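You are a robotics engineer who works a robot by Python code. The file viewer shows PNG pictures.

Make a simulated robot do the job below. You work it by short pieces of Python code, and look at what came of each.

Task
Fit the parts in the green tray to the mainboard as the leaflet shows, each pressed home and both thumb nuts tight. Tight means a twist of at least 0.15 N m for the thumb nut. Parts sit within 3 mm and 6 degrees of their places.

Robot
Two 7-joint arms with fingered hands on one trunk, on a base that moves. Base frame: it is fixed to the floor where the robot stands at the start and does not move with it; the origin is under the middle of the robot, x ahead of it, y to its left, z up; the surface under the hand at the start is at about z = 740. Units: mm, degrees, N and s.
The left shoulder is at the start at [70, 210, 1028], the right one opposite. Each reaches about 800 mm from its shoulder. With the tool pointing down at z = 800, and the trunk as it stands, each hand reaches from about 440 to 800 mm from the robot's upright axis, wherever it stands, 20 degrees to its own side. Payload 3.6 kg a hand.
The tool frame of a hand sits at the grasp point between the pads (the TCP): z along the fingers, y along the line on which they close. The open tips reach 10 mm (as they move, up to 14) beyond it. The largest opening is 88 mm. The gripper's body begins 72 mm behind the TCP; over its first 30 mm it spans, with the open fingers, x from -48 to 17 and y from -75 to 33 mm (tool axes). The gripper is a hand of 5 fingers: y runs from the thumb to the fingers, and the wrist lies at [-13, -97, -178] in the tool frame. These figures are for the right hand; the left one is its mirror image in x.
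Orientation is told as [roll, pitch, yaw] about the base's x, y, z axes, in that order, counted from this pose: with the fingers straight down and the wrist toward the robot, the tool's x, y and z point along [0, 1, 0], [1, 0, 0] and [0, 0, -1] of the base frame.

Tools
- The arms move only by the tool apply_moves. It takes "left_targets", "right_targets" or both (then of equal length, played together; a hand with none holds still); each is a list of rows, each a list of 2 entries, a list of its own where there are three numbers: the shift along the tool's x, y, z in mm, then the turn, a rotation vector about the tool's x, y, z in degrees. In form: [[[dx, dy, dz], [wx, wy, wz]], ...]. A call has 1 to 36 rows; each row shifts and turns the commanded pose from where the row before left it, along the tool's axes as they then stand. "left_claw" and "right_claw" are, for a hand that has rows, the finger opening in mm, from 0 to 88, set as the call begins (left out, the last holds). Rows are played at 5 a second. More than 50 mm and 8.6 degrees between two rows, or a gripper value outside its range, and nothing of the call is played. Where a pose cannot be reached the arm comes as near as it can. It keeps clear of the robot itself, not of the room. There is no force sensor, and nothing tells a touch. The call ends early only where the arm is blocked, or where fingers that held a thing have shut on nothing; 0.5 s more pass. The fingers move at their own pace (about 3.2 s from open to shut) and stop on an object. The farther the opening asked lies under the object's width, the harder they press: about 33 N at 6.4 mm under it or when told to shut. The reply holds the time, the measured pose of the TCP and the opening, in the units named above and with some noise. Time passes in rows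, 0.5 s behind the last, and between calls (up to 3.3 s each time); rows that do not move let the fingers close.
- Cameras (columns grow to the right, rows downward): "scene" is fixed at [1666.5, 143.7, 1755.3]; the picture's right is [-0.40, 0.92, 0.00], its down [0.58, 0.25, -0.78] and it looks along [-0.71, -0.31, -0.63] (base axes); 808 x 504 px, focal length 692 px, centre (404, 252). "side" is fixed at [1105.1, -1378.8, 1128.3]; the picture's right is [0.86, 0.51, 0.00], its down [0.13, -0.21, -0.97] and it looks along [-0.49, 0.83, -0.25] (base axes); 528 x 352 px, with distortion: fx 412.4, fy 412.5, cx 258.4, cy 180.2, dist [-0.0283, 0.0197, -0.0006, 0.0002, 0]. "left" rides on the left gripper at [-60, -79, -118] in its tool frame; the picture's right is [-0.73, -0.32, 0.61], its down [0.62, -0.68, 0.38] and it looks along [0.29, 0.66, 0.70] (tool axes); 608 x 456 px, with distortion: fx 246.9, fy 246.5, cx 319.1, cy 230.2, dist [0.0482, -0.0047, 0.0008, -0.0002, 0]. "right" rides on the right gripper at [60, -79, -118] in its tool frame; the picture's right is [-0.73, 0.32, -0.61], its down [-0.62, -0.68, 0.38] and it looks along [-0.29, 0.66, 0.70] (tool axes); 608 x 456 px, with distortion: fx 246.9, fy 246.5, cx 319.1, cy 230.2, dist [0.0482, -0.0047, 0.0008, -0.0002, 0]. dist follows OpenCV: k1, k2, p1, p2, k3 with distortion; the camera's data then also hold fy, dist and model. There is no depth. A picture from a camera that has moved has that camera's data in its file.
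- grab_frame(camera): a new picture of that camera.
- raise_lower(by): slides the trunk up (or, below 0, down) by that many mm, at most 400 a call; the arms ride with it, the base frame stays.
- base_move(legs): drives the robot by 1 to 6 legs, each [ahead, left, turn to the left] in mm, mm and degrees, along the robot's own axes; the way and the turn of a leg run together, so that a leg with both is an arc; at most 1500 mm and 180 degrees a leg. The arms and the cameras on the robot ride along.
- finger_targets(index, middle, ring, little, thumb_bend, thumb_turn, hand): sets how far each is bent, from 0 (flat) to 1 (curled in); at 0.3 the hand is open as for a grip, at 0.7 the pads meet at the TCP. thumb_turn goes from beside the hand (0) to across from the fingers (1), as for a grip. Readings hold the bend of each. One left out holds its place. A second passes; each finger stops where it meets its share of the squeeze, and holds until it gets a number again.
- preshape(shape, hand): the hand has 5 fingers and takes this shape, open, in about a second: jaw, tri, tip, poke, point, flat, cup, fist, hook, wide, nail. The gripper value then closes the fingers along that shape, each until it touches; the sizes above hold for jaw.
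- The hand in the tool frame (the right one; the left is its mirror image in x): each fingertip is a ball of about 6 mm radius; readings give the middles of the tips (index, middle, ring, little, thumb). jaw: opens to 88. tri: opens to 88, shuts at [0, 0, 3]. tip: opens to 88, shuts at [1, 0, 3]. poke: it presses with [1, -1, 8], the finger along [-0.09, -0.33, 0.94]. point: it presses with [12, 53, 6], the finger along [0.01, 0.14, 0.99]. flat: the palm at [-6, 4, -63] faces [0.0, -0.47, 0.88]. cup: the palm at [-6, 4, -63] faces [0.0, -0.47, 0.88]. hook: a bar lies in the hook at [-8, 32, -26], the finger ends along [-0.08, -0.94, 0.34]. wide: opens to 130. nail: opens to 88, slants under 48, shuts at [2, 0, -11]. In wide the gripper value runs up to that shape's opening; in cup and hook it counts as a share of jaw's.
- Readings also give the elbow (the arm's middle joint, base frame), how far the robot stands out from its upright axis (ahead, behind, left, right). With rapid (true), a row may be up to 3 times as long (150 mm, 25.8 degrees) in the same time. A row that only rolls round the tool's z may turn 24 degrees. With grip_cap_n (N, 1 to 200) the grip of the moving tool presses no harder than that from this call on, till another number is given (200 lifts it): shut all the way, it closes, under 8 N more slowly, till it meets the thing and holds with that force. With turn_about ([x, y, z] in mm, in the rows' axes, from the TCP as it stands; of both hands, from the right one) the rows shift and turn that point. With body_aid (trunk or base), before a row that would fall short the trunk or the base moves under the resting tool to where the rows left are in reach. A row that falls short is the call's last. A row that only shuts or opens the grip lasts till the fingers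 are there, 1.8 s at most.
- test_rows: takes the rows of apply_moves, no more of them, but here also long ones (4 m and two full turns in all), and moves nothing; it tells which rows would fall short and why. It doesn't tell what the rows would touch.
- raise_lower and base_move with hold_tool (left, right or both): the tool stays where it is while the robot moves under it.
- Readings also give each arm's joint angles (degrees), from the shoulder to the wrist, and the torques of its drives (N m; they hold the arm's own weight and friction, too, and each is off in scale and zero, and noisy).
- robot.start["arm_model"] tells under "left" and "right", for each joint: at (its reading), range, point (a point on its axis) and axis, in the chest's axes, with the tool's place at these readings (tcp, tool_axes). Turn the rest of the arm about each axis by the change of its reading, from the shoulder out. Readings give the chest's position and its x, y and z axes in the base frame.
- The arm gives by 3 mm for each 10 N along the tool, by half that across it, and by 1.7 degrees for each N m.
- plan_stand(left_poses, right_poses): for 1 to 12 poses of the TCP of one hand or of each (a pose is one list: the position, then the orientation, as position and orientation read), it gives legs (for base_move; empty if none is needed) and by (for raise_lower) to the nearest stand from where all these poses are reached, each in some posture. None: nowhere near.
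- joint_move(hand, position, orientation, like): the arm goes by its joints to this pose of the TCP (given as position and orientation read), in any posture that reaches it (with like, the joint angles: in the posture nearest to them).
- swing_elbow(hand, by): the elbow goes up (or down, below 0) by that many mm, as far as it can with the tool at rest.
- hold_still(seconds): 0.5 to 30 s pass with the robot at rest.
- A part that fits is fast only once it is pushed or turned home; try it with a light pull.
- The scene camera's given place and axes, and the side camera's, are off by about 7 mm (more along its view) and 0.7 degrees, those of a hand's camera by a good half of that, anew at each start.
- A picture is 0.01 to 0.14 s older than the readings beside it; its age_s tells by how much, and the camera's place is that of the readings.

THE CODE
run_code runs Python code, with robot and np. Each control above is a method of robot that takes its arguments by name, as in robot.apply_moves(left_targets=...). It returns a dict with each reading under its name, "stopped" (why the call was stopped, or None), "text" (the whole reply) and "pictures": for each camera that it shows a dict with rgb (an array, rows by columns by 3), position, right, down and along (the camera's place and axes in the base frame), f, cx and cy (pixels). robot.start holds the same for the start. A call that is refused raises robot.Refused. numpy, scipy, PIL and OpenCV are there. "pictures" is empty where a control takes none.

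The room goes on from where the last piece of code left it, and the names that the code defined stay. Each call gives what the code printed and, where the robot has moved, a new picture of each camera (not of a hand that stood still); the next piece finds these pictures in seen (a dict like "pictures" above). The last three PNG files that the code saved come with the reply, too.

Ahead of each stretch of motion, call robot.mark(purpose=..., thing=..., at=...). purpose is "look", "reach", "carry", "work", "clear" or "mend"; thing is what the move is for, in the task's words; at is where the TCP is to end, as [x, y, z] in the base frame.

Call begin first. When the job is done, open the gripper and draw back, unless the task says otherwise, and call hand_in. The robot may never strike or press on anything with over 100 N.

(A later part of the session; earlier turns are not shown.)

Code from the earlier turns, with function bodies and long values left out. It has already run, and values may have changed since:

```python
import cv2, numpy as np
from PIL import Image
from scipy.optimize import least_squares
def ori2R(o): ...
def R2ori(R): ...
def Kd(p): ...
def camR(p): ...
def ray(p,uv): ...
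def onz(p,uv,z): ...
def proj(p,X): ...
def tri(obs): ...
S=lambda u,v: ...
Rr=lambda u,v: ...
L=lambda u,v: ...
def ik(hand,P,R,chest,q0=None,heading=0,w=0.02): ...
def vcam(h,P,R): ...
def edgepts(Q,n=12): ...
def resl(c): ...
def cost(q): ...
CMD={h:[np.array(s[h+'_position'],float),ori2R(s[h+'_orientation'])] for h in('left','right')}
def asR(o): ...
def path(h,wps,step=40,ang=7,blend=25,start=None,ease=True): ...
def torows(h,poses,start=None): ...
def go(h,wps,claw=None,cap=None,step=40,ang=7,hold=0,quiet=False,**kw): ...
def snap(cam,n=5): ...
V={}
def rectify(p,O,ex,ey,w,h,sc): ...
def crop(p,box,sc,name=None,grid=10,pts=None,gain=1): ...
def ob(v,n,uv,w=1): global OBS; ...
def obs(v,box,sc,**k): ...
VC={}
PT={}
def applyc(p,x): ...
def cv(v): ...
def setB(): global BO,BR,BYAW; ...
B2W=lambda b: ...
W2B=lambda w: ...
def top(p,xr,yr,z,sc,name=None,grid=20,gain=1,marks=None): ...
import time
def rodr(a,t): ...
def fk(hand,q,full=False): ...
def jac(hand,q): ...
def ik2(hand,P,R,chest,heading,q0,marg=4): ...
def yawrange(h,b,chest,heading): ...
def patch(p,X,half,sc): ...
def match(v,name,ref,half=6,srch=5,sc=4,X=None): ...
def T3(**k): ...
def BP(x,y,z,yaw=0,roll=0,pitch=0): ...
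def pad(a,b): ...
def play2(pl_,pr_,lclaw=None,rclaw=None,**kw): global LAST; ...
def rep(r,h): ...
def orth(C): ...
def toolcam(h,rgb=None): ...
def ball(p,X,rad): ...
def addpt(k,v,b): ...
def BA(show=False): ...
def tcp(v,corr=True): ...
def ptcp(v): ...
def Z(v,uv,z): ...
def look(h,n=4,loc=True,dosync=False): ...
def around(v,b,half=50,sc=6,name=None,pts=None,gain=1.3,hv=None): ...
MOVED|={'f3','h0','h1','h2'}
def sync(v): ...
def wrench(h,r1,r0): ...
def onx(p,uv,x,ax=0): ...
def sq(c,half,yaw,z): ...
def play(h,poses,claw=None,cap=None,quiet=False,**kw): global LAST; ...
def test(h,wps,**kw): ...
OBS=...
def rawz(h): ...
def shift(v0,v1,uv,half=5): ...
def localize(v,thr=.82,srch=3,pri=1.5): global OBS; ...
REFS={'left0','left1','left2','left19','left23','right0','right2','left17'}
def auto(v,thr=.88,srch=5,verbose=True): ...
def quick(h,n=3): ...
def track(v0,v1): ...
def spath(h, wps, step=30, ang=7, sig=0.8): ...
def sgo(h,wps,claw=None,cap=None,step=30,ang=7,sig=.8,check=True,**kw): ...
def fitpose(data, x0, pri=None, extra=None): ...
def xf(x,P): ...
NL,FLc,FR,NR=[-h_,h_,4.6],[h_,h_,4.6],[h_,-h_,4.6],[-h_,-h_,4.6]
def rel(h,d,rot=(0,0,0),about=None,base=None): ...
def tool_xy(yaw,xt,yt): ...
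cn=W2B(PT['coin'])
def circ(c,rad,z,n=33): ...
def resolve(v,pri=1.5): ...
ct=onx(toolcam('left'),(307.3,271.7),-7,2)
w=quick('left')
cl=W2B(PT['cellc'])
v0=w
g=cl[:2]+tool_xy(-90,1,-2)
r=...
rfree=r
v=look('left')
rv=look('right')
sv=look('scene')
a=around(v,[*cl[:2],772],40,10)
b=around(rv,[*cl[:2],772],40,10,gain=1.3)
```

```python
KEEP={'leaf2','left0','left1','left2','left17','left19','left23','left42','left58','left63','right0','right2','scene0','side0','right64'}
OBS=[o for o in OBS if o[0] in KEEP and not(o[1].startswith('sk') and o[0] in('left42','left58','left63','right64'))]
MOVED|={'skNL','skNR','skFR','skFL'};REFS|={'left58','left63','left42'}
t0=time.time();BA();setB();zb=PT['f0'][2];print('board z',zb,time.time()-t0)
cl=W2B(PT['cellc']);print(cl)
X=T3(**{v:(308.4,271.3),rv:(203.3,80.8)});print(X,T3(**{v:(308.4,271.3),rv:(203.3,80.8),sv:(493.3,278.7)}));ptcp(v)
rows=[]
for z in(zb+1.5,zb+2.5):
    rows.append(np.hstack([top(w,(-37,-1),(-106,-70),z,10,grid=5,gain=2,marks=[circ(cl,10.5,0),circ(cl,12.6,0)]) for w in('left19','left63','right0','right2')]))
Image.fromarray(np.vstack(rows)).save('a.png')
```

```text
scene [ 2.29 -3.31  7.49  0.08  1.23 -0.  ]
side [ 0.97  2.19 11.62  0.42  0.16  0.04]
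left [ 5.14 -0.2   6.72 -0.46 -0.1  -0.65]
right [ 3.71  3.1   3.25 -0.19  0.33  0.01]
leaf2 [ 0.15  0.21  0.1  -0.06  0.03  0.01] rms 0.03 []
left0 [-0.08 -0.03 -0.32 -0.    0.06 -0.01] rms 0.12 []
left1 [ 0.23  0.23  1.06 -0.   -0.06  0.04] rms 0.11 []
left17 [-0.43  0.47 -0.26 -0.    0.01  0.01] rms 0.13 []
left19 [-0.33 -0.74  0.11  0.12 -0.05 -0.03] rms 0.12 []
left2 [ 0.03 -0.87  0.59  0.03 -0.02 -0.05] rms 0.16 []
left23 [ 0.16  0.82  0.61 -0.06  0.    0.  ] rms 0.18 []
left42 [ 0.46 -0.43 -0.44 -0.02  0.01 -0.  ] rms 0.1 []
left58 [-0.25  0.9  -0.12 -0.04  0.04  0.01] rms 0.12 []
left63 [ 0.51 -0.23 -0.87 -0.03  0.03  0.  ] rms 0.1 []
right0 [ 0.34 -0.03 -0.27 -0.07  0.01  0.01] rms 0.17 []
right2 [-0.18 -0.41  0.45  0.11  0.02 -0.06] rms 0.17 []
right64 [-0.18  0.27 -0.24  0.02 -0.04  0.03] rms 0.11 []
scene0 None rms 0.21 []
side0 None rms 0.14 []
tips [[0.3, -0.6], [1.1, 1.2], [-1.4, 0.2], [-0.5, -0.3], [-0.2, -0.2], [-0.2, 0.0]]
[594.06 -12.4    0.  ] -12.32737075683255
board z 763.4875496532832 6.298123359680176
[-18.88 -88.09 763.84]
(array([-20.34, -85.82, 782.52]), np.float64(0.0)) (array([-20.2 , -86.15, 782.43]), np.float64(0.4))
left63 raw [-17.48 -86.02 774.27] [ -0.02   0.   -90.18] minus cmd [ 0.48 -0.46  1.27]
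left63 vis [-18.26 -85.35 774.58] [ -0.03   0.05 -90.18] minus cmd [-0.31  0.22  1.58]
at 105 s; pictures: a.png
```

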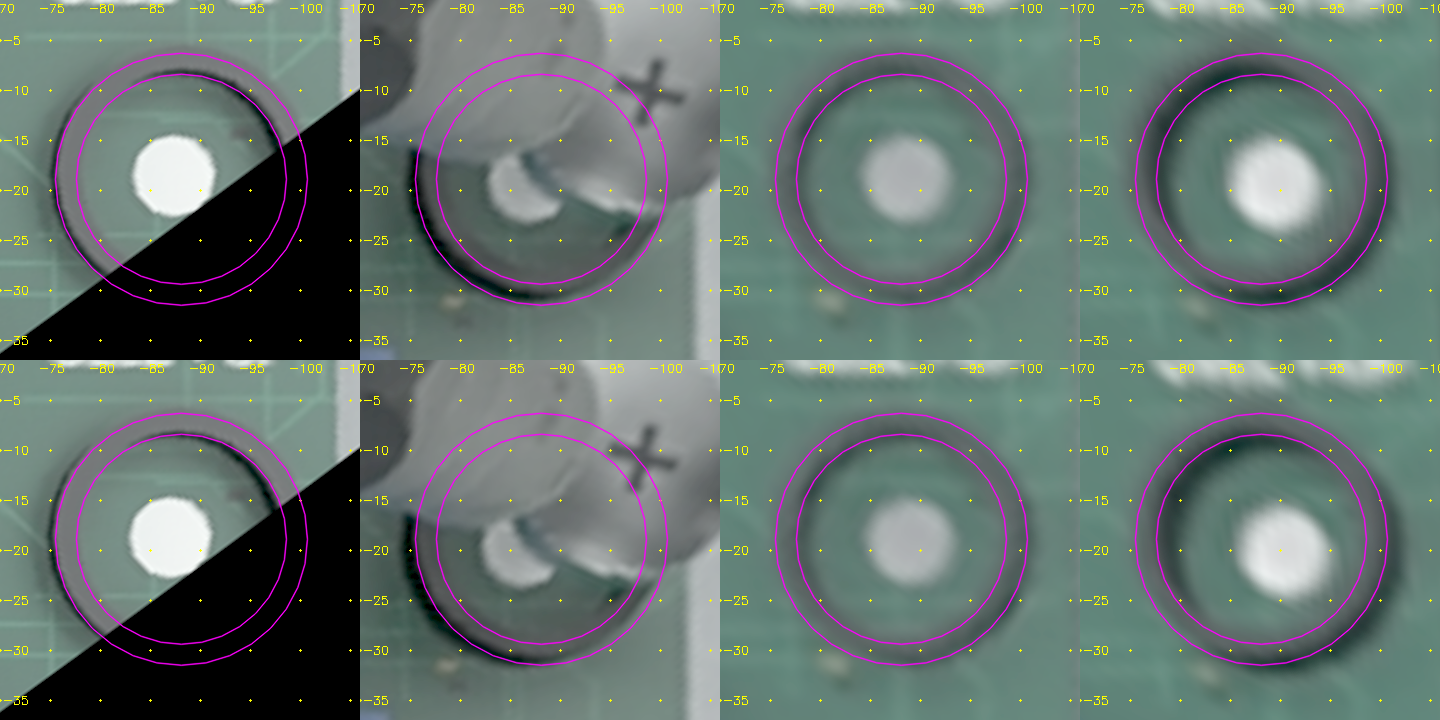

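```python
ZF=zb-20
pv=(v,rv);uvs=[np.array((308.4,271.3)),np.array((203.3,80.8))];Xc=np.array([-20.3,-85.9,782.5])
def retrack(v0,v1,X0,X1,half=4,rad=4):
    # follow a point of the held part from view v0 (at X0) to v1 (expected at X1)
    u0=proj(cv(v0),B2W(X0));u1=proj(cv(v1),B2W(X1));sc=10
    def cut(w,u,hh):
        M=np.array([[sc,0,-(u[0]-hh)*sc],[0,sc,-(u[1]-hh)*sc]]);return cv2.warpAffine(V[w]['rgb'],M,(int(2*hh*sc),)*2,flags=cv2.INTER_CUBIC)
    m=cv2.matchTemplate(cut(v1,u1,half+rad),cut(v0,u0,half),cv2.TM_CCOEFF_NORMED);j,i=np.unravel_index(m.argmax(),m.shape)
    return u1+np.array([i,j])/sc-rad,float(m.max())
def follow(pv,nv,X0,X1,half=4):
    o={b:retrack(a,b,X0,X1,half) for a,b in zip(pv,nv)}
    X,e=T3(**{k:u for k,(u,_) in o.items()});print('part at',X,'err',e,'ncc',[round(c,2) for _,c in o.values()]);return X
d=np.array([1.4,-2.2,-11.5])
r=play('left',[rel('left',d*[1,1,.3]),rel('left',d*[1,1,.7]),rel('left',d)]);rfree=r
v=look('left');rv=look('right');X=follow(pv,(v,rv),Xc,Xc+d)
e=cl[:2]-X[:2];print(e);assert np.abs(e).max()<1.5
r=play('left',[rel('left',(*e,-.3)),rel('left',(*e,-2.2)),rel('left',(*e,-4.2))]);wrench('left',r,rfree)
v=look('left');rv=look('right');X=follow(pv,(v,rv),Xc,np.r_[cl[:2],768])
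a=around(v,[*cl[:2],767],40,10);b=around(rv,[*cl[:2],767],40,10,gain=1.5)
Image.fromarray(np.hstack([a,b])).save('a.png')
```

```text
left t 106.4 stop None B [-16.69 -88.3  764.1 ] ori [ -0.1    0.   -90.27] gap 16.9 | cmd [-16.56 -87.76 761.5 ] [  0.     0.   -90.17]
   q [84.8, 30.7, -109.9, 99.4, 101.0, -34.7, -31.4] tau [12.38, 1.01, 6.28, 0.63, -0.01, 0.53, 0.03] chest [121.7, 3.7, 1087.0] 
   tips [[-2.0, 13.7, -11.2], [7.0, -2.3, -47.8], [20.5, -4.7, -54.1], [31.0, -5.1, -57.9], [-2.1, -13.7, -11.9]]
left66 n 17 rms 0.24 corr [-0.62 -0.11 -0.25 -0.02  0.02  0.02]
left66 raw [-16.88 -88.   762.63] [ -0.05   0.01 -90.18] minus cmd [-0.32 -0.24  1.13]
left66 vis [-16.57 -88.06 763.19] [ -0.04   0.04 -90.19] minus cmd [-0.01 -0.3   1.69]
right67 n 9 rms 0.11 corr [-0.33  0.33 -0.34  0.03 -0.01  0.03]
right67 raw [ -70.14 -290.4   849.23] [-0.18  0.12 29.93] minus cmd [ 0.88 -0.27 -0.45]
right67 vis [ -70.68 -290.48  849.14] [-0.15  0.09 29.93] minus cmd [ 0.34 -0.36 -0.54]
part at [-18.59 -88.63 771.13] err 0.0 ncc [1.0, 0.95]
[-0.29  0.54]
left t 107.4 stop None B [-17.14 -87.17 761.6 ] ori [  0.     0.   -90.17] gap 17.4 | cmd [-16.85 -87.23 757.3 ] [  0.     0.   -90.17]
   q [84.4, 30.7, -109.9, 99.2, 100.8, -34.4, -31.6] tau [10.09, 0.03, 4.34, 0.25, -0.12, -0.11, -0.02] chest [121.5, 2.9, 1088.4] 
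   tips [[-2.0, 13.7, -11.2], [7.0, -2.3, -47.8], [20.5, -4.7, -54.1], [31.0, -5.1, -57.9], [-2.1, -13.7, -11.9]]
wrench on tool (tool axes) [-2.47 -3.07 -6.28 -0.54  0.67 -0.46] | vertical only: F -5.0 at x,y 19.6 42.0
left68 n 18 rms 0.25 corr [ 0.3   0.17  0.35 -0.03 -0.   -0.05]
left68 raw [-17.18 -87.64 760.92] [  0.02  -0.   -90.21] minus cmd [-0.34 -0.42  3.62]
left68 vis [-17.16 -87.59 760.4 ] [ -0.     0.   -90.15] minus cmd [-0.32 -0.36  3.1 ]
right69 n 10 rms 0.22 corr [-0.24  0.39 -0.25  0.04 -0.02  0.04]
right69 raw [ -70.51 -290.31  849.39] [-0.2   0.09 29.92] minus cmd [ 0.52 -0.18 -0.29]
right69 vis [ -70.95 -290.44  849.26] [-0.16  0.06 29.93] minus cmd [ 0.07 -0.31 -0.42]
part at [-19.02 -88.23 768.81] err 0.1 ncc [0.94, 0.91]
left68 box (np.float64(269.0), np.float64(232.0)) scale 10
right69 box (np.float64(162.0), np.float64(55.0)) scale 10
at 107 s; pictures: scene, left, side, a.png
```

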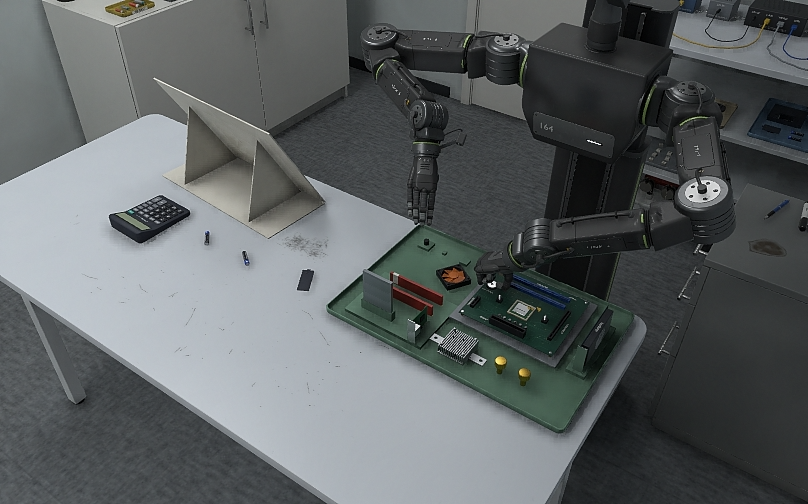

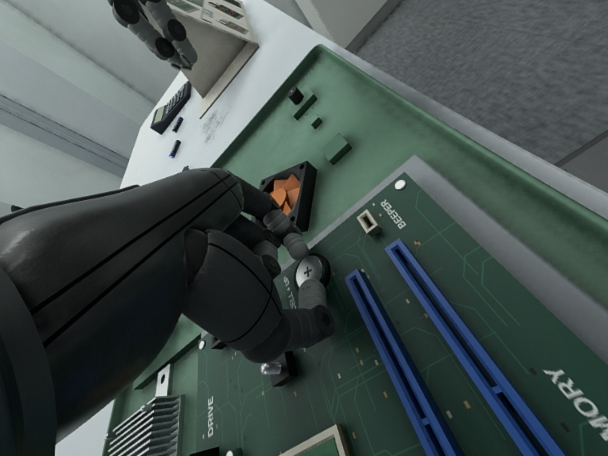

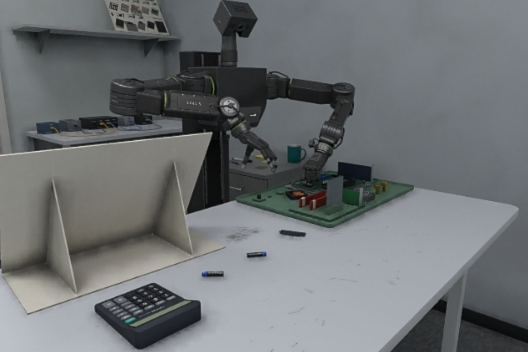

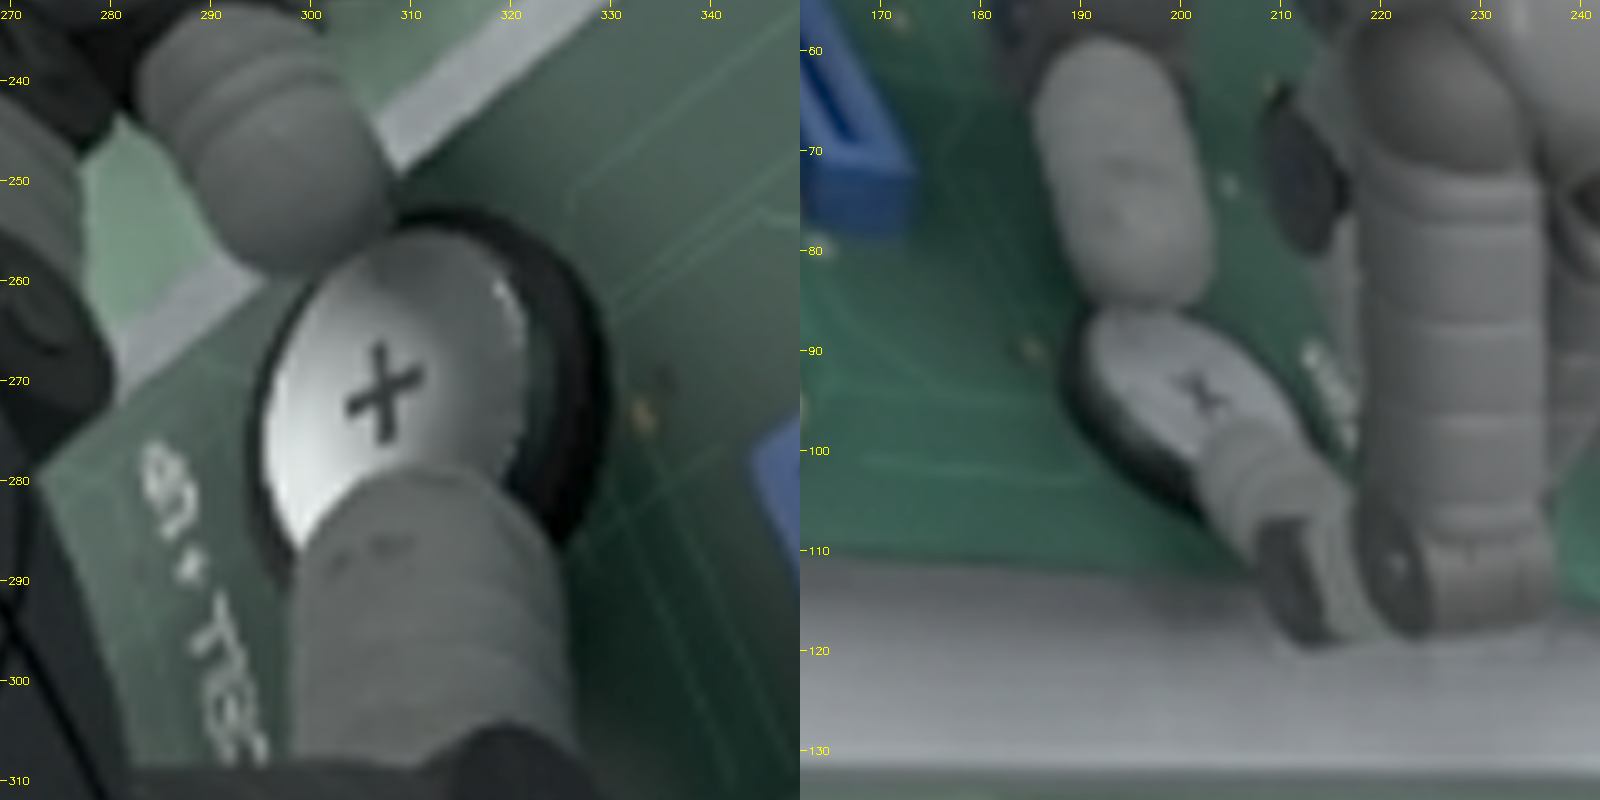

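```python
r=play('left',[rel('left',(0,0,d)) for d in(1.5,1.8,2,4,7)],claw=21.5)
v=look('left');rv=look('right');X=follow(pv,(v,rv),Xc,np.r_[cl[:2],767.3])
a=around(v,[*cl[:2],767],40,10);b=around(rv,[*cl[:2],767],40,10,gain=1.5)
Image.fromarray(np.hstack([a,b])).save('a.png')
if np.linalg.norm(X[:2]-cl[:2])<.8:
    robot.mark(purpose='work',thing='coin cell',at=B2W([*cl[:2],761]).tolist())
    r=play('left',[CMD['left']],claw=3,cap=200);rfree=r
    r=play('left',[rel('left',(0,-.3,-d)) for d in(3,6,9,11.5)]);wrench('left',r,rfree)
    v=look('left');rv=look('right')
    a=around(v,[*cl[:2],767],40,10,pts=[circ(cl,10,767)]);b=around(rv,[*cl[:2],767],40,10,gain=1.5,pts=[circ(cl,10,767)])
    Image.fromarray(np.hstack([a,b])).save('b.png')
```

```text
left t 109.0 stop None B [-19.51 -87.59 765.5 ] ori [  0.     0.   -90.27] gap 20.5 | cmd [-16.85 -87.23 764.3 ] [  0.     0.   -90.17]
   q [84.9, 30.9, -109.7, 99.8, 100.7, -34.9, -31.1] tau [12.75, 0.71, 6.61, 0.19, 0.06, 0.43, 0.02] chest [122.0, 2.6, 1088.2] 
   tips [[-2.0, 15.7, -10.1], [6.6, -3.6, -40.9], [20.4, -4.8, -48.6], [31.1, -6.9, -54.1], [-0.3, -17.3, -11.3]]
left70 n 17 rms 0.19 corr [ 0.33 -0.75  1.22 -0.03  0.04 -0.06]
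left70 raw [-16.96 -86.59 765.85] [  0.06   0.01 -90.24] minus cmd [-0.11  0.63  1.55]
left70 vis [-17.39 -87.69 764.99] [ -0.     0.03 -90.19] minus cmd [-0.54 -0.46  0.69]
right71 n 10 rms 0.26 corr [-0.2   0.35 -0.31  0.02 -0.03  0.05]
right71 raw [ -70.14 -290.41  849.23] [-0.18  0.11 29.92] minus cmd [ 0.88 -0.28 -0.45]
right71 vis [ -70.64 -290.55  849.14] [-0.12  0.11 29.91] minus cmd [ 0.38 -0.42 -0.54]
part at [-18.61 -88.46 768.3 ] err 0.0 ncc [0.96, 0.94]
left70 box (np.float64(274.0), np.float64(235.0)) scale 10
right71 box (np.float64(161.0), np.float64(55.0)) scale 10
left t 110.4 stop None B [-19.53 -87.49 765.4 ] ori [  0.     0.   -90.27] gap 2.1 | cmd [-16.85 -87.23 764.3 ] [  0.     0.   -90.17]
   q [84.9, 30.9, -109.7, 99.8, 100.7, -34.9, -31.1] tau [12.68, 0.54, 6.67, 0.24, 0.05, 0.47, 0.03] chest [122.0, 2.6, 1088.2] 
   tips [[-2.7, 5.1, -12.0], [6.9, -3.5, -39.7], [20.7, -5.9, -46.4], [31.7, -6.8, -52.0], [-1.8, -6.1, -12.7]]
left t 111.8 stop None B [-17.02 -90.52 758.9 ] ori [ -0.1   -0.1  -90.17] gap 5.3 | cmd [-16.85 -87.53 752.8 ] [  0.     0.   -90.17]
   q [83.7, 30.4, -109.5, 98.7, 100.6, -34.5, -31.7] tau [8.97, 2.16, 1.26, -1.08, -0.8, -0.95, -0.14] chest [121.5, 3.1, 1086.8] 
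   tips [[-3.9, 5.5, -13.9], [7.3, -4.0, -40.9], [21.0, -6.2, -48.3], [30.0, -7.2, -53.2], [-1.8, -4.3, -14.9]]
wrench on tool (tool axes) [  0.87   3.79 -11.29  -0.1   -0.37   0.19] | vertical only: F -12.4 at x,y -13.5 52.2
left72 n 18 rms 0.22 corr [-0.48 -0.38 -0.31 -0.03 -0.    0.03]
left72 raw [-17.43 -90.15 757.69] [ -0.08  -0.2  -90.14] minus cmd [-0.58 -2.63  4.89]
left72 vis [-17.34 -90.31 758.34] [ -0.04  -0.17 -90.15] minus cmd [-0.49 -2.78  5.54]
right73 n 10 rms 0.17 corr [0.03 0.42 0.55 0.03 0.02 0.02]
right73 raw [ -71.42 -290.6   849.44] [-0.12  0.14 29.91] minus cmd [-0.4  -0.47 -0.24]
right73 vis [ -71.07 -290.9   848.96] [-0.11  0.1  29.9 ] minus cmd [-0.04 -0.77 -0.72]
left72 box (np.float64(268.0), np.float64(235.0)) scale 10
right73 box (np.float64(162.0), np.float64(55.0)) scale 10
at 112 s; pictures: scene, left, side, a.png, b.png
```

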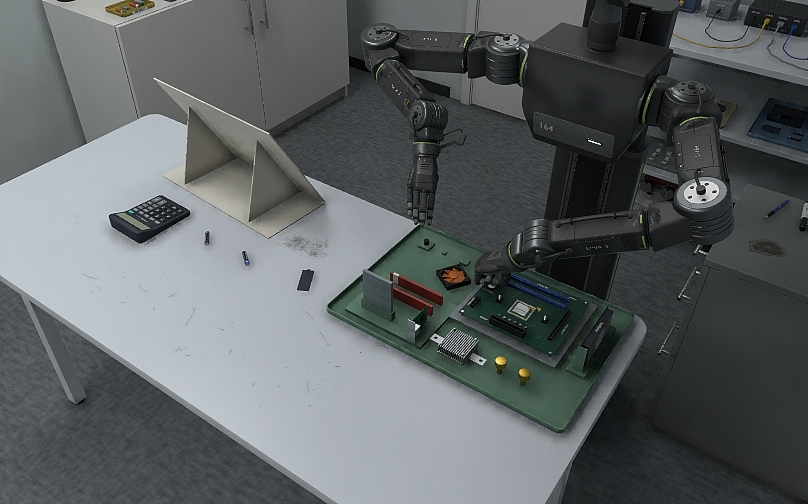

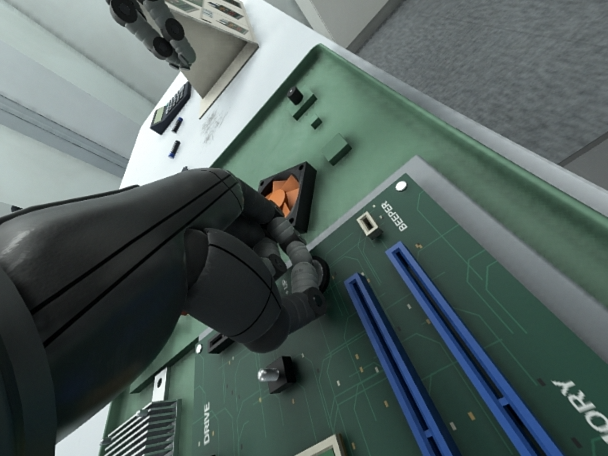

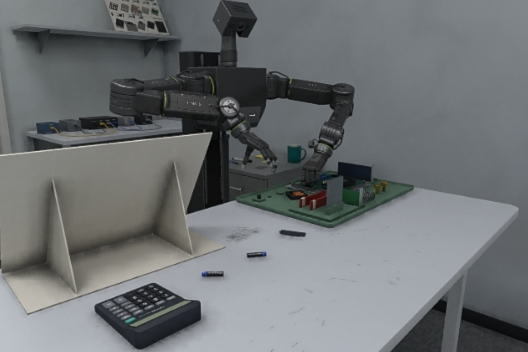

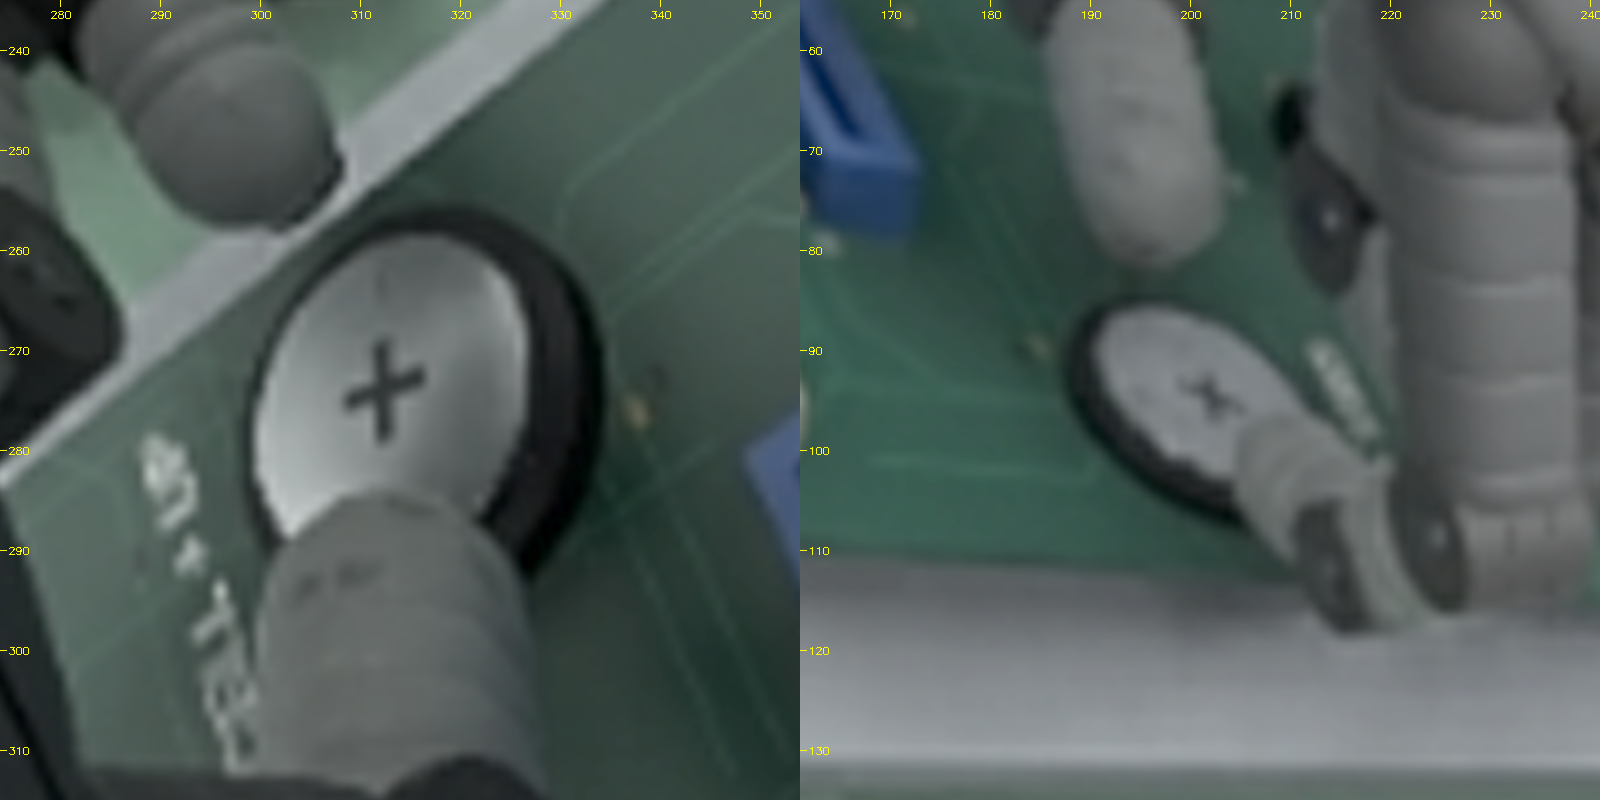

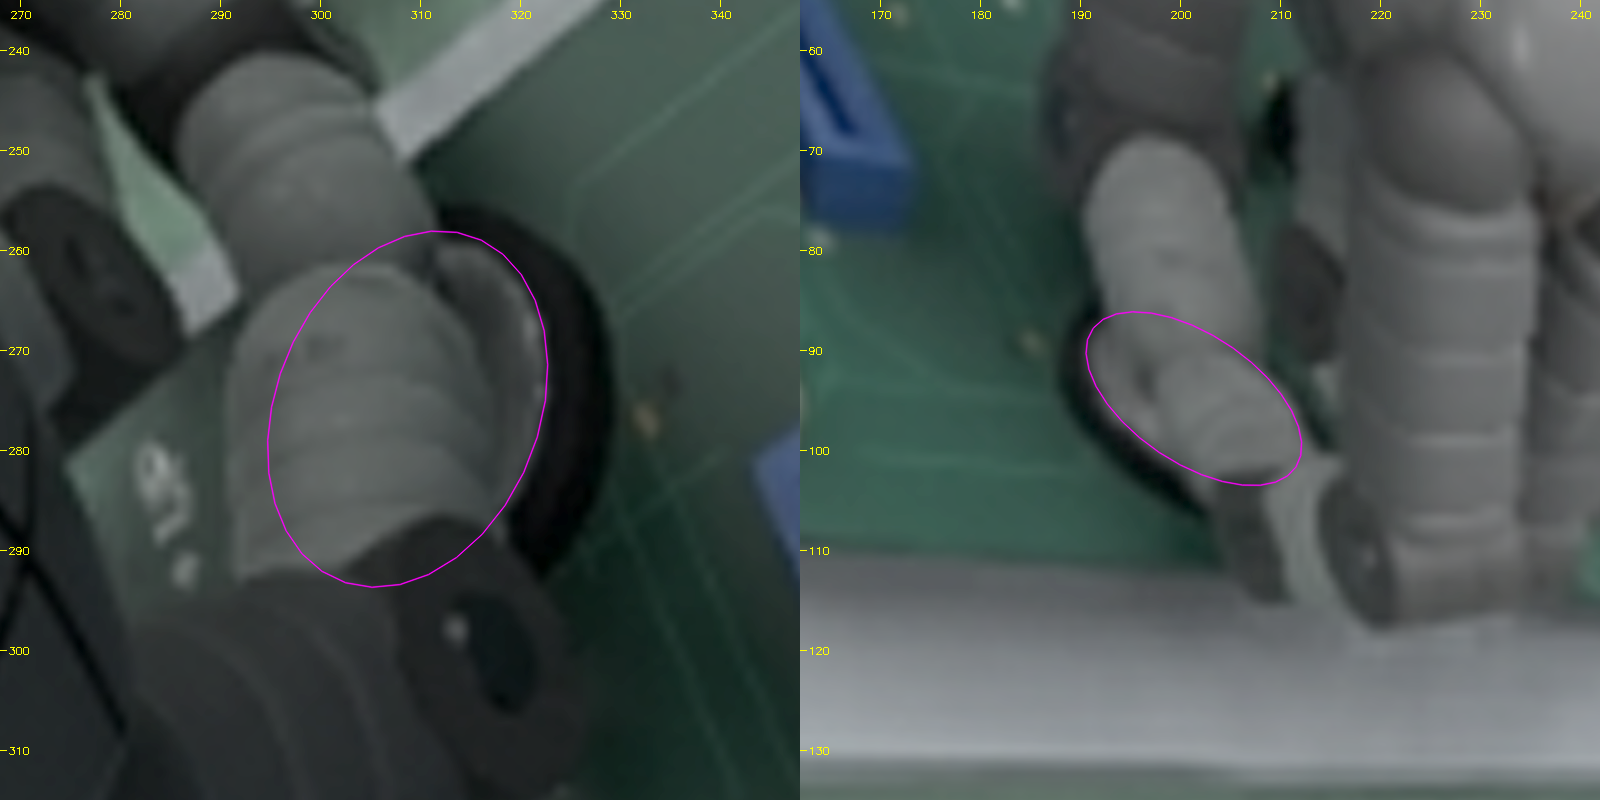

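```python
robot.mark(purpose='clear',thing='coin cell',at=B2W([-17,-85,780]).tolist())
r=play('left',[rel('left',(0,0,d)) for d in(6,14,24)])
v=look('left');rv=look('right');X=follow(('left70','right71'),(v,rv),np.array([-18.61,-88.46,768.3]),np.r_[cl[:2],766.8])
a=around(v,[*cl[:2],767],40,10,pts=[circ(cl,10,766.7)]);b=around(rv,[*cl[:2],767],40,10,gain=1.5,pts=[circ(cl,10,766.7)])
Image.fromarray(np.hstack([a,b])).save('a.png')
a=around(v,[-63,-88,768],20,16);b=around(rv,[-63,-88,768],20,16);c=around('right0',[-63,-88,768],20,16)
Image.fromarray(np.hstack([a,b,c])[:, :1920]).resize((1800,600)).save('b.png')
a=around(v,[-70,-291,755],25,12);b=around(rv,[-70,-291,755],25,12);c=around('right0',[-70,-291,755],25,12)
Image.fromarray(np.hstack([a,b,c])).save('c.png')
```

```text
left t 113.5 stop None B [-18.25 -89.15 777.3 ] ori [  0.     0.   -90.27] gap 3.4 | cmd [-16.85 -87.53 776.8 ] [  0.     0.   -90.17]
   q [85.7, 31.4, -108.5, 100.7, 100.8, -36.3, -30.1] tau [12.38, 0.39, 6.81, 0.01, 0.12, 0.43, -0.02] chest [121.2, 3.2, 1087.2] 
   tips [[-2.3, 7.1, -11.5], [6.9, -3.5, -38.5], [21.4, -5.0, -47.5], [31.2, -6.6, -52.0], [-1.7, -9.0, -12.5]]
left74 n 17 rms 0.15 corr [-0.5  -1.29  0.85 -0.01 -0.1   0.03]
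left74 raw [-17.15 -86.84 776.81] [ -0.15   0.1  -90.21] minus cmd [-0.3   0.69  0.01]
left74 vis [-17.13 -88.51 777.18] [ -0.06   0.05 -90.18] minus cmd [-0.28 -0.98  0.38]
right75 n 5 rms 0.1 corr [ 0.3   1.35  1.21 -0.03  0.03 -0.05]
right75 raw [ -71.47 -289.11  850.37] [-0.08  0.08 29.89] minus cmd [-0.45  1.02  0.69]
right75 vis [ -70.76 -290.45  849.24] [-0.14  0.1  29.89] minus cmd [ 0.26 -0.33 -0.44]
part at [-18.43 -88.37 767.21] err 0.1 ncc [0.96, 0.93]
left74 box (np.float64(287.0), np.float64(241.0)) scale 10
right75 box (np.float64(161.0), np.float64(55.0)) scale 10
left74 box (np.float64(365.0), np.float64(216.0)) scale 16
right75 box (np.float64(132.0), np.float64(68.0)) scale 16
right0 box (np.float64(27.0), np.float64(207.0)) scale 16
left74 box (np.float64(281.0), np.float64(83.0)) scale 12
right75 box (np.float64(219.0), np.float64(276.0)) scale 12
right0 box (np.float64(160.0), np.float64(340.0)) scale 12
at 114 s; pictures: scene, left, side, a.png, b.png, c.png
```

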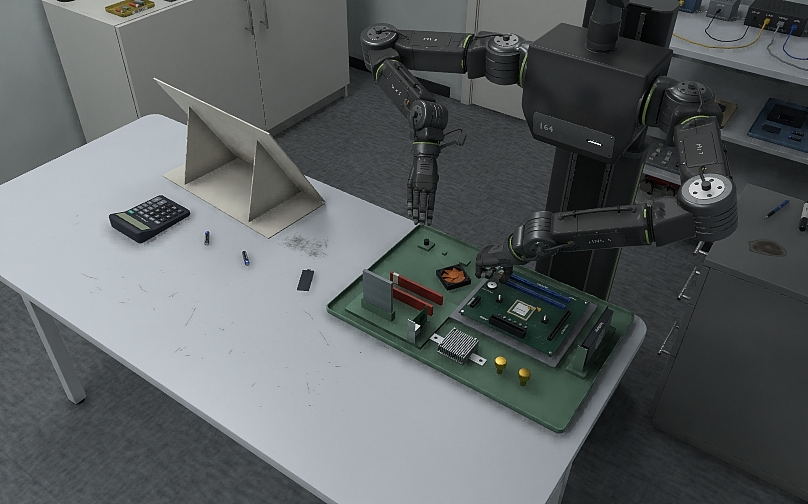

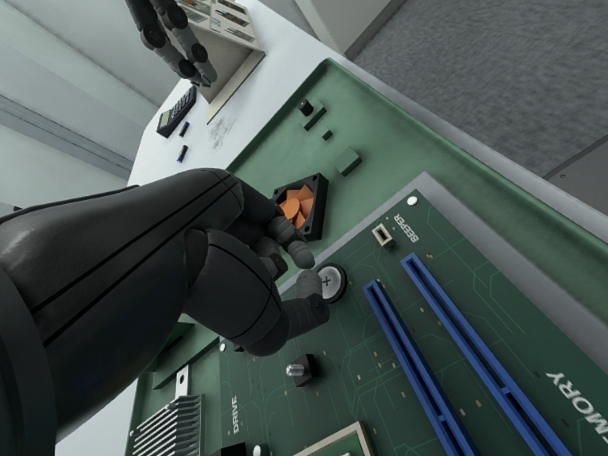

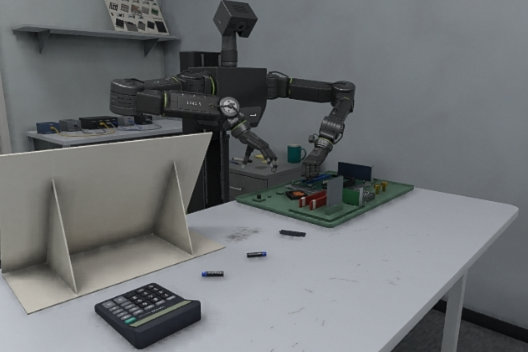

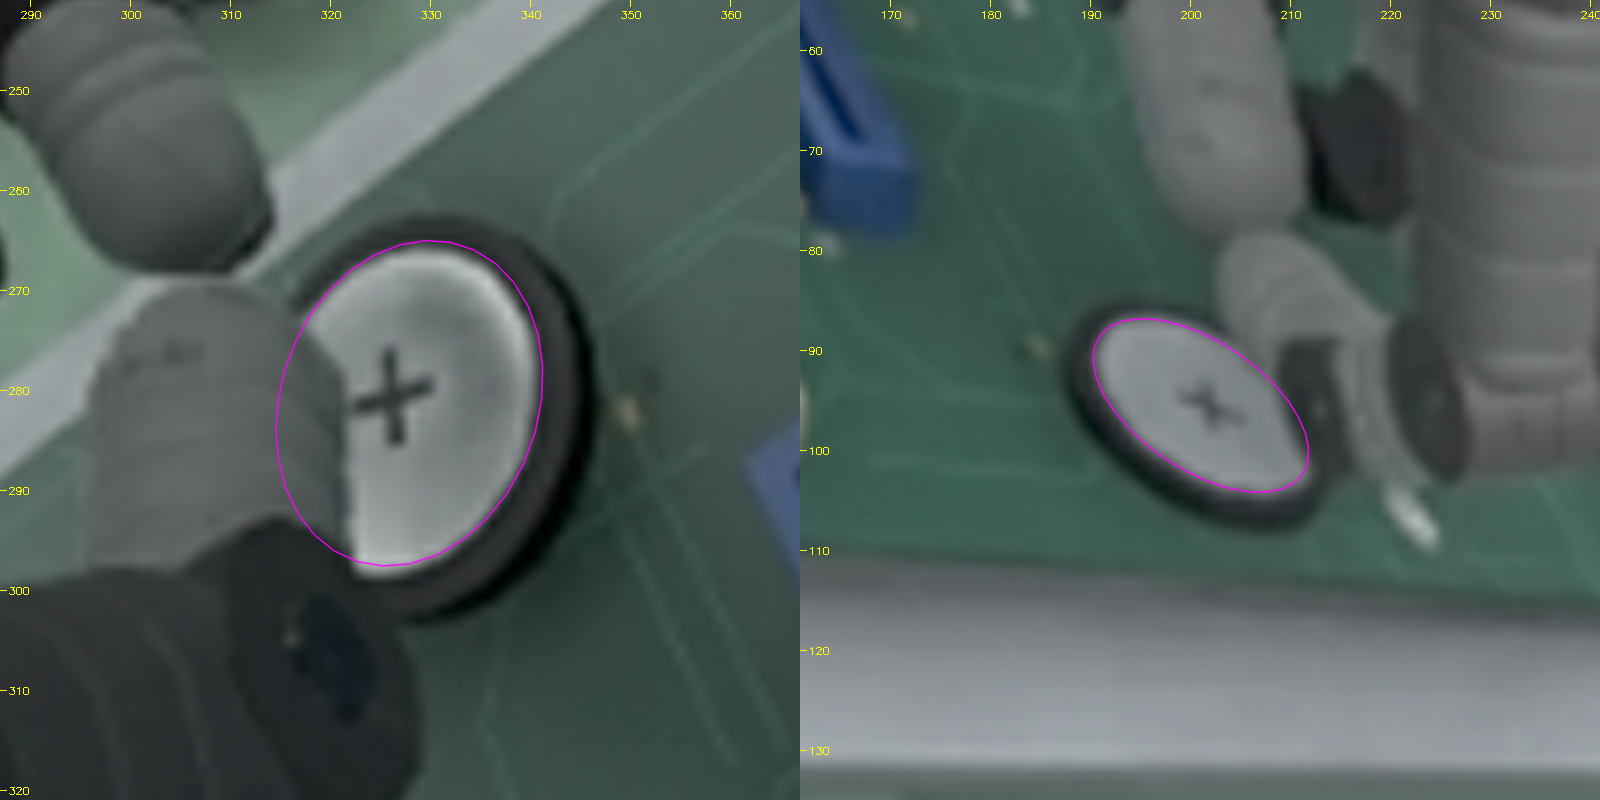

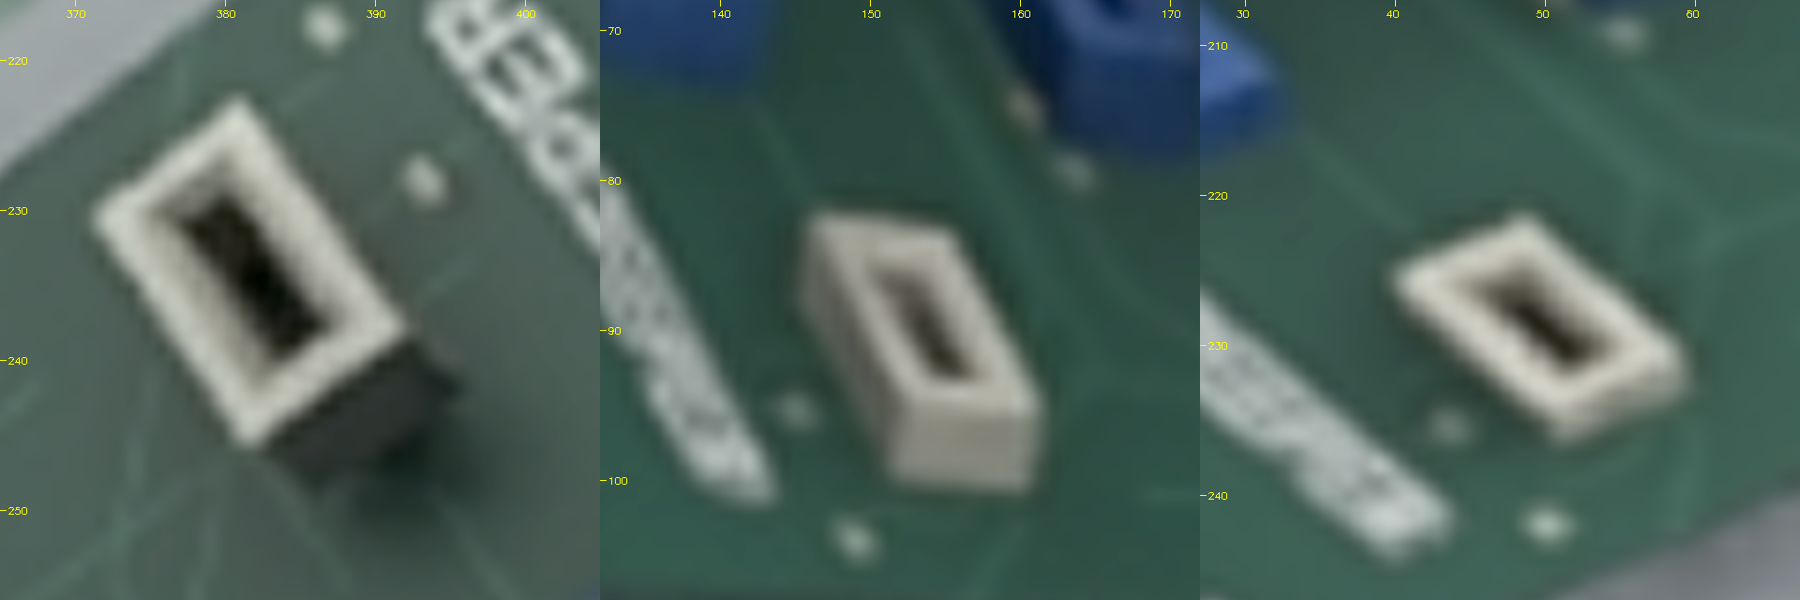

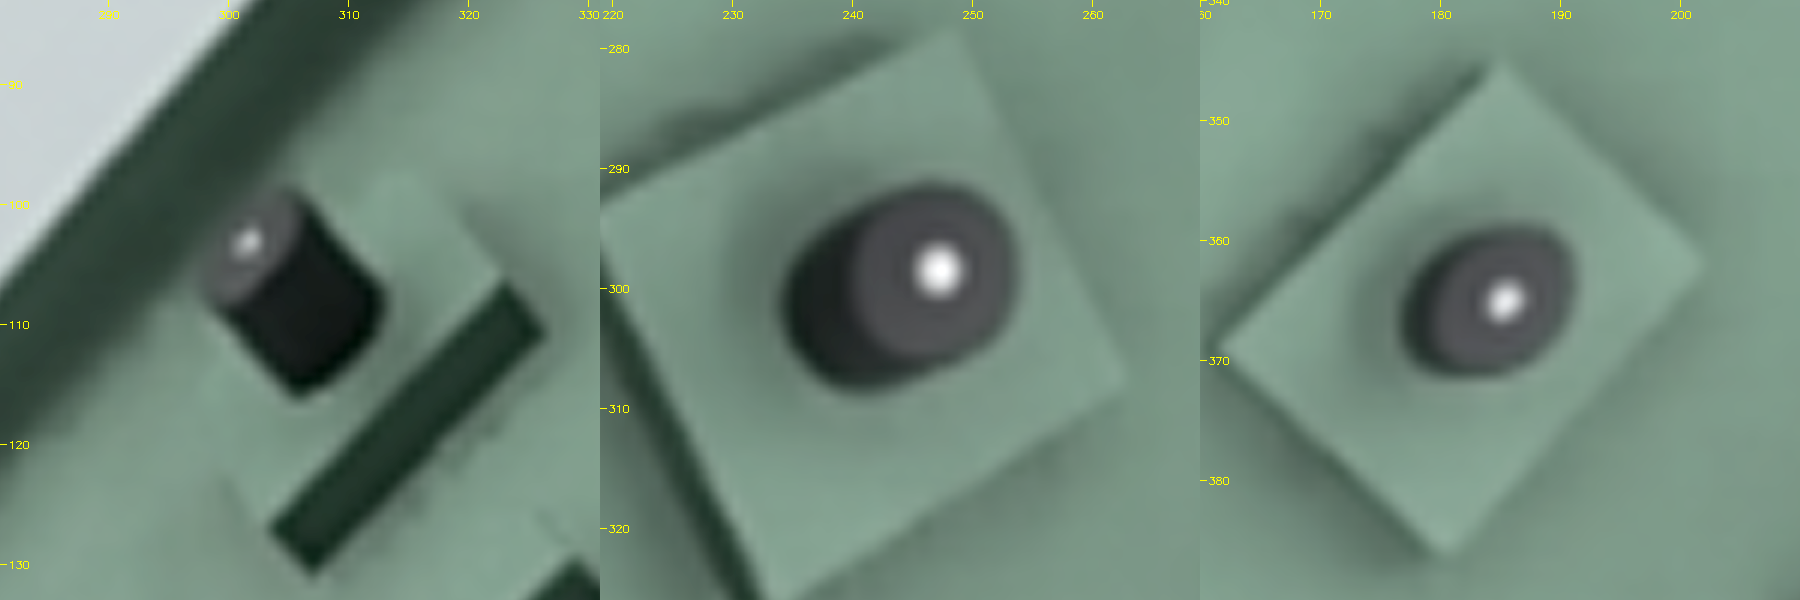

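```python
lv=v
for w in('left46','right47','left48','right49','left52','left55','left56'):localize(w)
pri=[1,1,5,1,5,2]
print('touch');x=fitpose([('left46',FLc,(321.5,240)),('left46',FR,(339.8,279)),('left46',NR,(298.8,307.2)),('right47',NR,(188.3,32.3))],[15,0,765,0,3,0],pri);print(xf(x,[[18.7,0,0],[-18.7,0,0]]))
print('set');x=fitpose([('left48',FLc,(320.6,239.3)),('left48',FR,(338.6,278.3)),('left48',NR,(299.3,306.8)),('right49',NR,(188.8,34.7))],[15,0,765,0,0,0],pri);print(xf(x,[[18.7,0,0],[-18.7,0,0]]))
print('now');x=fitpose([('left55',FLc,(325.7,242.7)),('left55',FR,(343.8,281.7)),('left58',FR,(376.7,351.7)),('left58',NR,(352,391.8)),('left58',FLc,(345,322.3))],[15,0,765,0,0,0],pri);print(xf(x,[[18.7,0,0],[-18.7,0,0]]))
Image.fromarray(np.hstack([around(w,[15,0,768],33,8,gain=1.4,pts=[sq((15,0),14.2,0,769.3)]) for w in('right47','right49',rv)])).save('a.png')
bs=[T3(**{lv:a,rv:b,'right0':c}) for a,b,c in[((381,222),(152.6,95),(51,235.3)),((370.7,230.3),(161.5,95.3),(59.3,230.7)),((381.5,246.2),(155.3,83.2),(48.8,220.8)),((392.3,238),(146.2,81.9),(39.6,225.3))]]
print(bs,np.mean([b[0] for b in bs],0))
print('beeper',T3(**{lv:(301.7,103.2),rv:(247.2,298.5),'right0':(185.4,365)}),'pad',T3(**{lv:(323.3,106.6),rv:(218.7,293),'right0':(161.3,369)}))
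```

```text
left46 n 21 rms 0.18 corr [-0.16  0.22  0.94 -0.02 -0.03 -0.  ]
right47 n 21 rms 0.16 corr [-0.08  0.85  2.01  0.04  0.04  0.02]
left48 n 21 rms 0.16 corr [-0.68  0.3   1.6  -0.01 -0.03  0.05]
right49 n 22 rms 0.2 corr [-0.04  0.68  1.99  0.01  0.04  0.02]
left52 n 21 rms 0.19 corr [-0.19 -0.03  0.79  0.07  0.02  0.09]
left55 n 21 rms 0.19 corr [ 0.05  0.02 -1.14  0.03 -0.01  0.12]
left56 n 21 rms 0.16 corr [ 0.43 -0.91  0.36  0.06  0.    0.02]
touch
pose [ 13.96  -0.13 767.03   0.32   4.24   0.45] sd [0.3  0.29 0.39 0.77 1.13 0.6 ] 
res [[0.2, -0.1], [-0.1, -0.1], [-0.0, 0.1], [0.0, 0.1]]
[[ 32.6    0.01 765.65]
 [ -4.69  -0.28 768.41]]
set
pose [ 14.97  -0.21 765.79   0.14   1.04   0.4 ] sd [0.31 0.33 0.43 0.74 1.06 0.61] 
res [[0.1, -0.1], [0.0, -0.1], [0.1, 0.4], [-0.2, -0.2]]
[[ 33.66  -0.08 765.45]
 [ -3.73  -0.34 766.13]]
now
pose [ 14.89   0.07 764.39   0.49   0.36  -0.23] sd [0.33 0.48 0.87 0.8  1.38 0.56] 
res [[0.3, 0.1], [-0.0, 0.0], [-0.2, -0.1], [0.1, 0.5], [-0.1, -0.7]]
[[ 33.58  -0.01 764.27]
 [ -3.81   0.14 764.5 ]]
right47 box (np.float64(162.0), np.float64(-4.0)) scale 8
right49 box (np.float64(162.0), np.float64(-4.0)) scale 8
right75 box (np.float64(162.0), np.float64(-4.0)) scale 8
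[(array([-65.94, -96.81, 769.15]), np.float64(0.4)), (array([-58.7 , -96.17, 769.52]), np.float64(0.3)), (array([-58.52, -83.39, 769.48]), np.float64(0.3)), (array([-65.81, -83.79, 769.43]), np.float64(0.3))] [-62.24 -90.04 769.4 ]
beeper (array([ -70.34, -290.22,  762.58]), np.float64(0.1)) pad (array([ -84.94, -275.02,  750.17]), np.float64(0.9))
at 114 s; pictures: a.png
```

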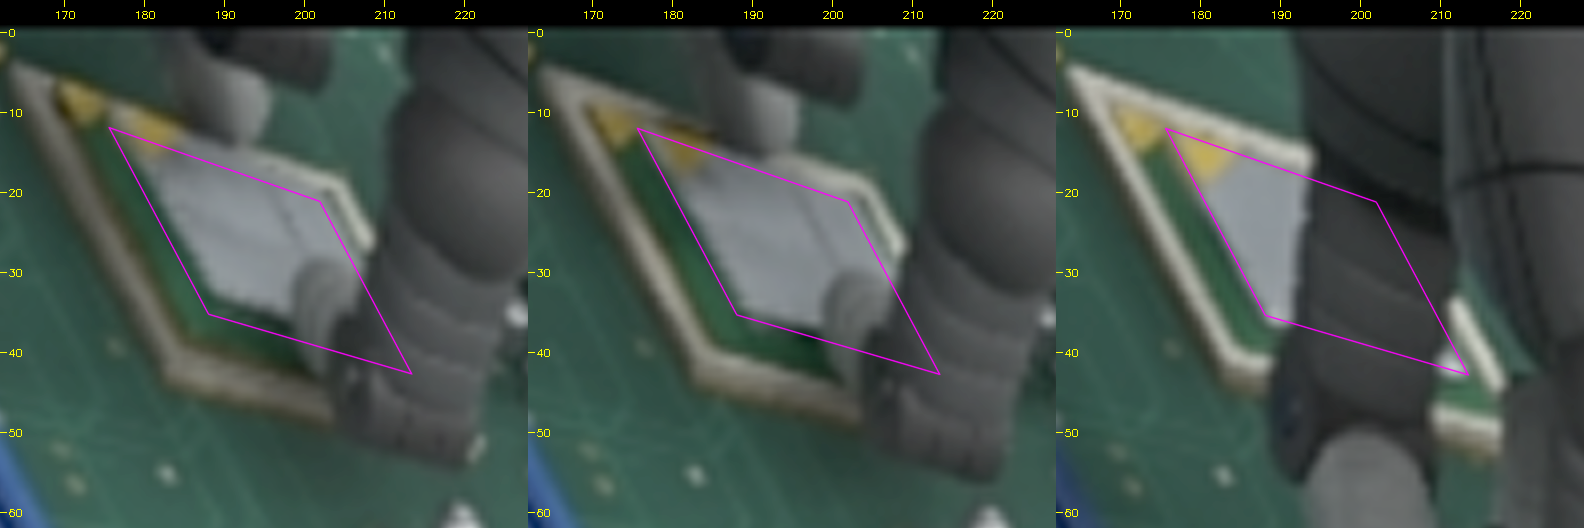

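```python
names=['right49','right51','right53','right54','right57','right75']
for w in names:
    if w not in VC:localize(w)
lab=['set','press1','pulled','released','press2','now']
def norm(im):
    f=im.astype(np.float32)+8;return np.clip((f/f.sum(2,keepdims=True)-.2)*900,0,255).astype(np.uint8)
r1=[top(w,(-12,42),(-27,27),769.3,5.5,grid=10,gain=1.5,marks=[sq((15,0),14.2,0,0)]) for w in names]
r2=[norm(top(w,(-12,42),(-27,27),769.3,5.5,grid=10)) for w in names]
Image.fromarray(np.vstack([np.hstack(r1),np.hstack(r2)])).save('a.png')
for w,l in zip(names,lab):
    out=[]
    for (x0,x1,y0,y1) in[(0,11,4,15.5)]:
        im=rectify(cv(w),B2W([x1,y1,769.3]),-BR[:,1],-BR[:,0],y1-y0,x1-x0,10).astype(float)+8
        yel=np.clip((im[...,0]-im[...,2])/im.sum(2)-.1,0,None);yy,xx=np.mgrid[:yel.shape[0],:yel.shape[1]]
        out.append((x1-(yel*yy).sum()/yel.sum()/10,y1-(yel*xx).sum()/yel.sum()/10))
    print(l,np.array(out))
r3=[top(w,(-12,42),(-27,27),769.3,8,grid=10,gain=1.3,marks=[sq((15,0),14.2,0,0)]) for w in('left48','left55','left56','left58')]
Image.fromarray(np.hstack(r3)).save('b.png')
```

```text
right51 n 21 rms 0.15 corr [0.52 0.44 0.93 0.02 0.11 0.02]
right53 n 11 rms 0.19 corr [-0.65  1.03  1.12 -0.06  0.05 -0.02]
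right54 n 12 rms 0.17 corr [-0.66  1.07  1.15 -0.05  0.05 -0.02]
right57 n 22 rms 0.22 corr [ 1.01 -0.03  0.65 -0.    0.06  0.01]
set [[ 6.   13.35]]
press1 [[ 5.19 12.64]]
pulled [[ 6.86 14.79]]
released [[ 4.9  11.97]]
press2 [[ 5.5  12.58]]
now [[ 4.24 11.76]]
at 114 s; pictures: a.png, b.png
```

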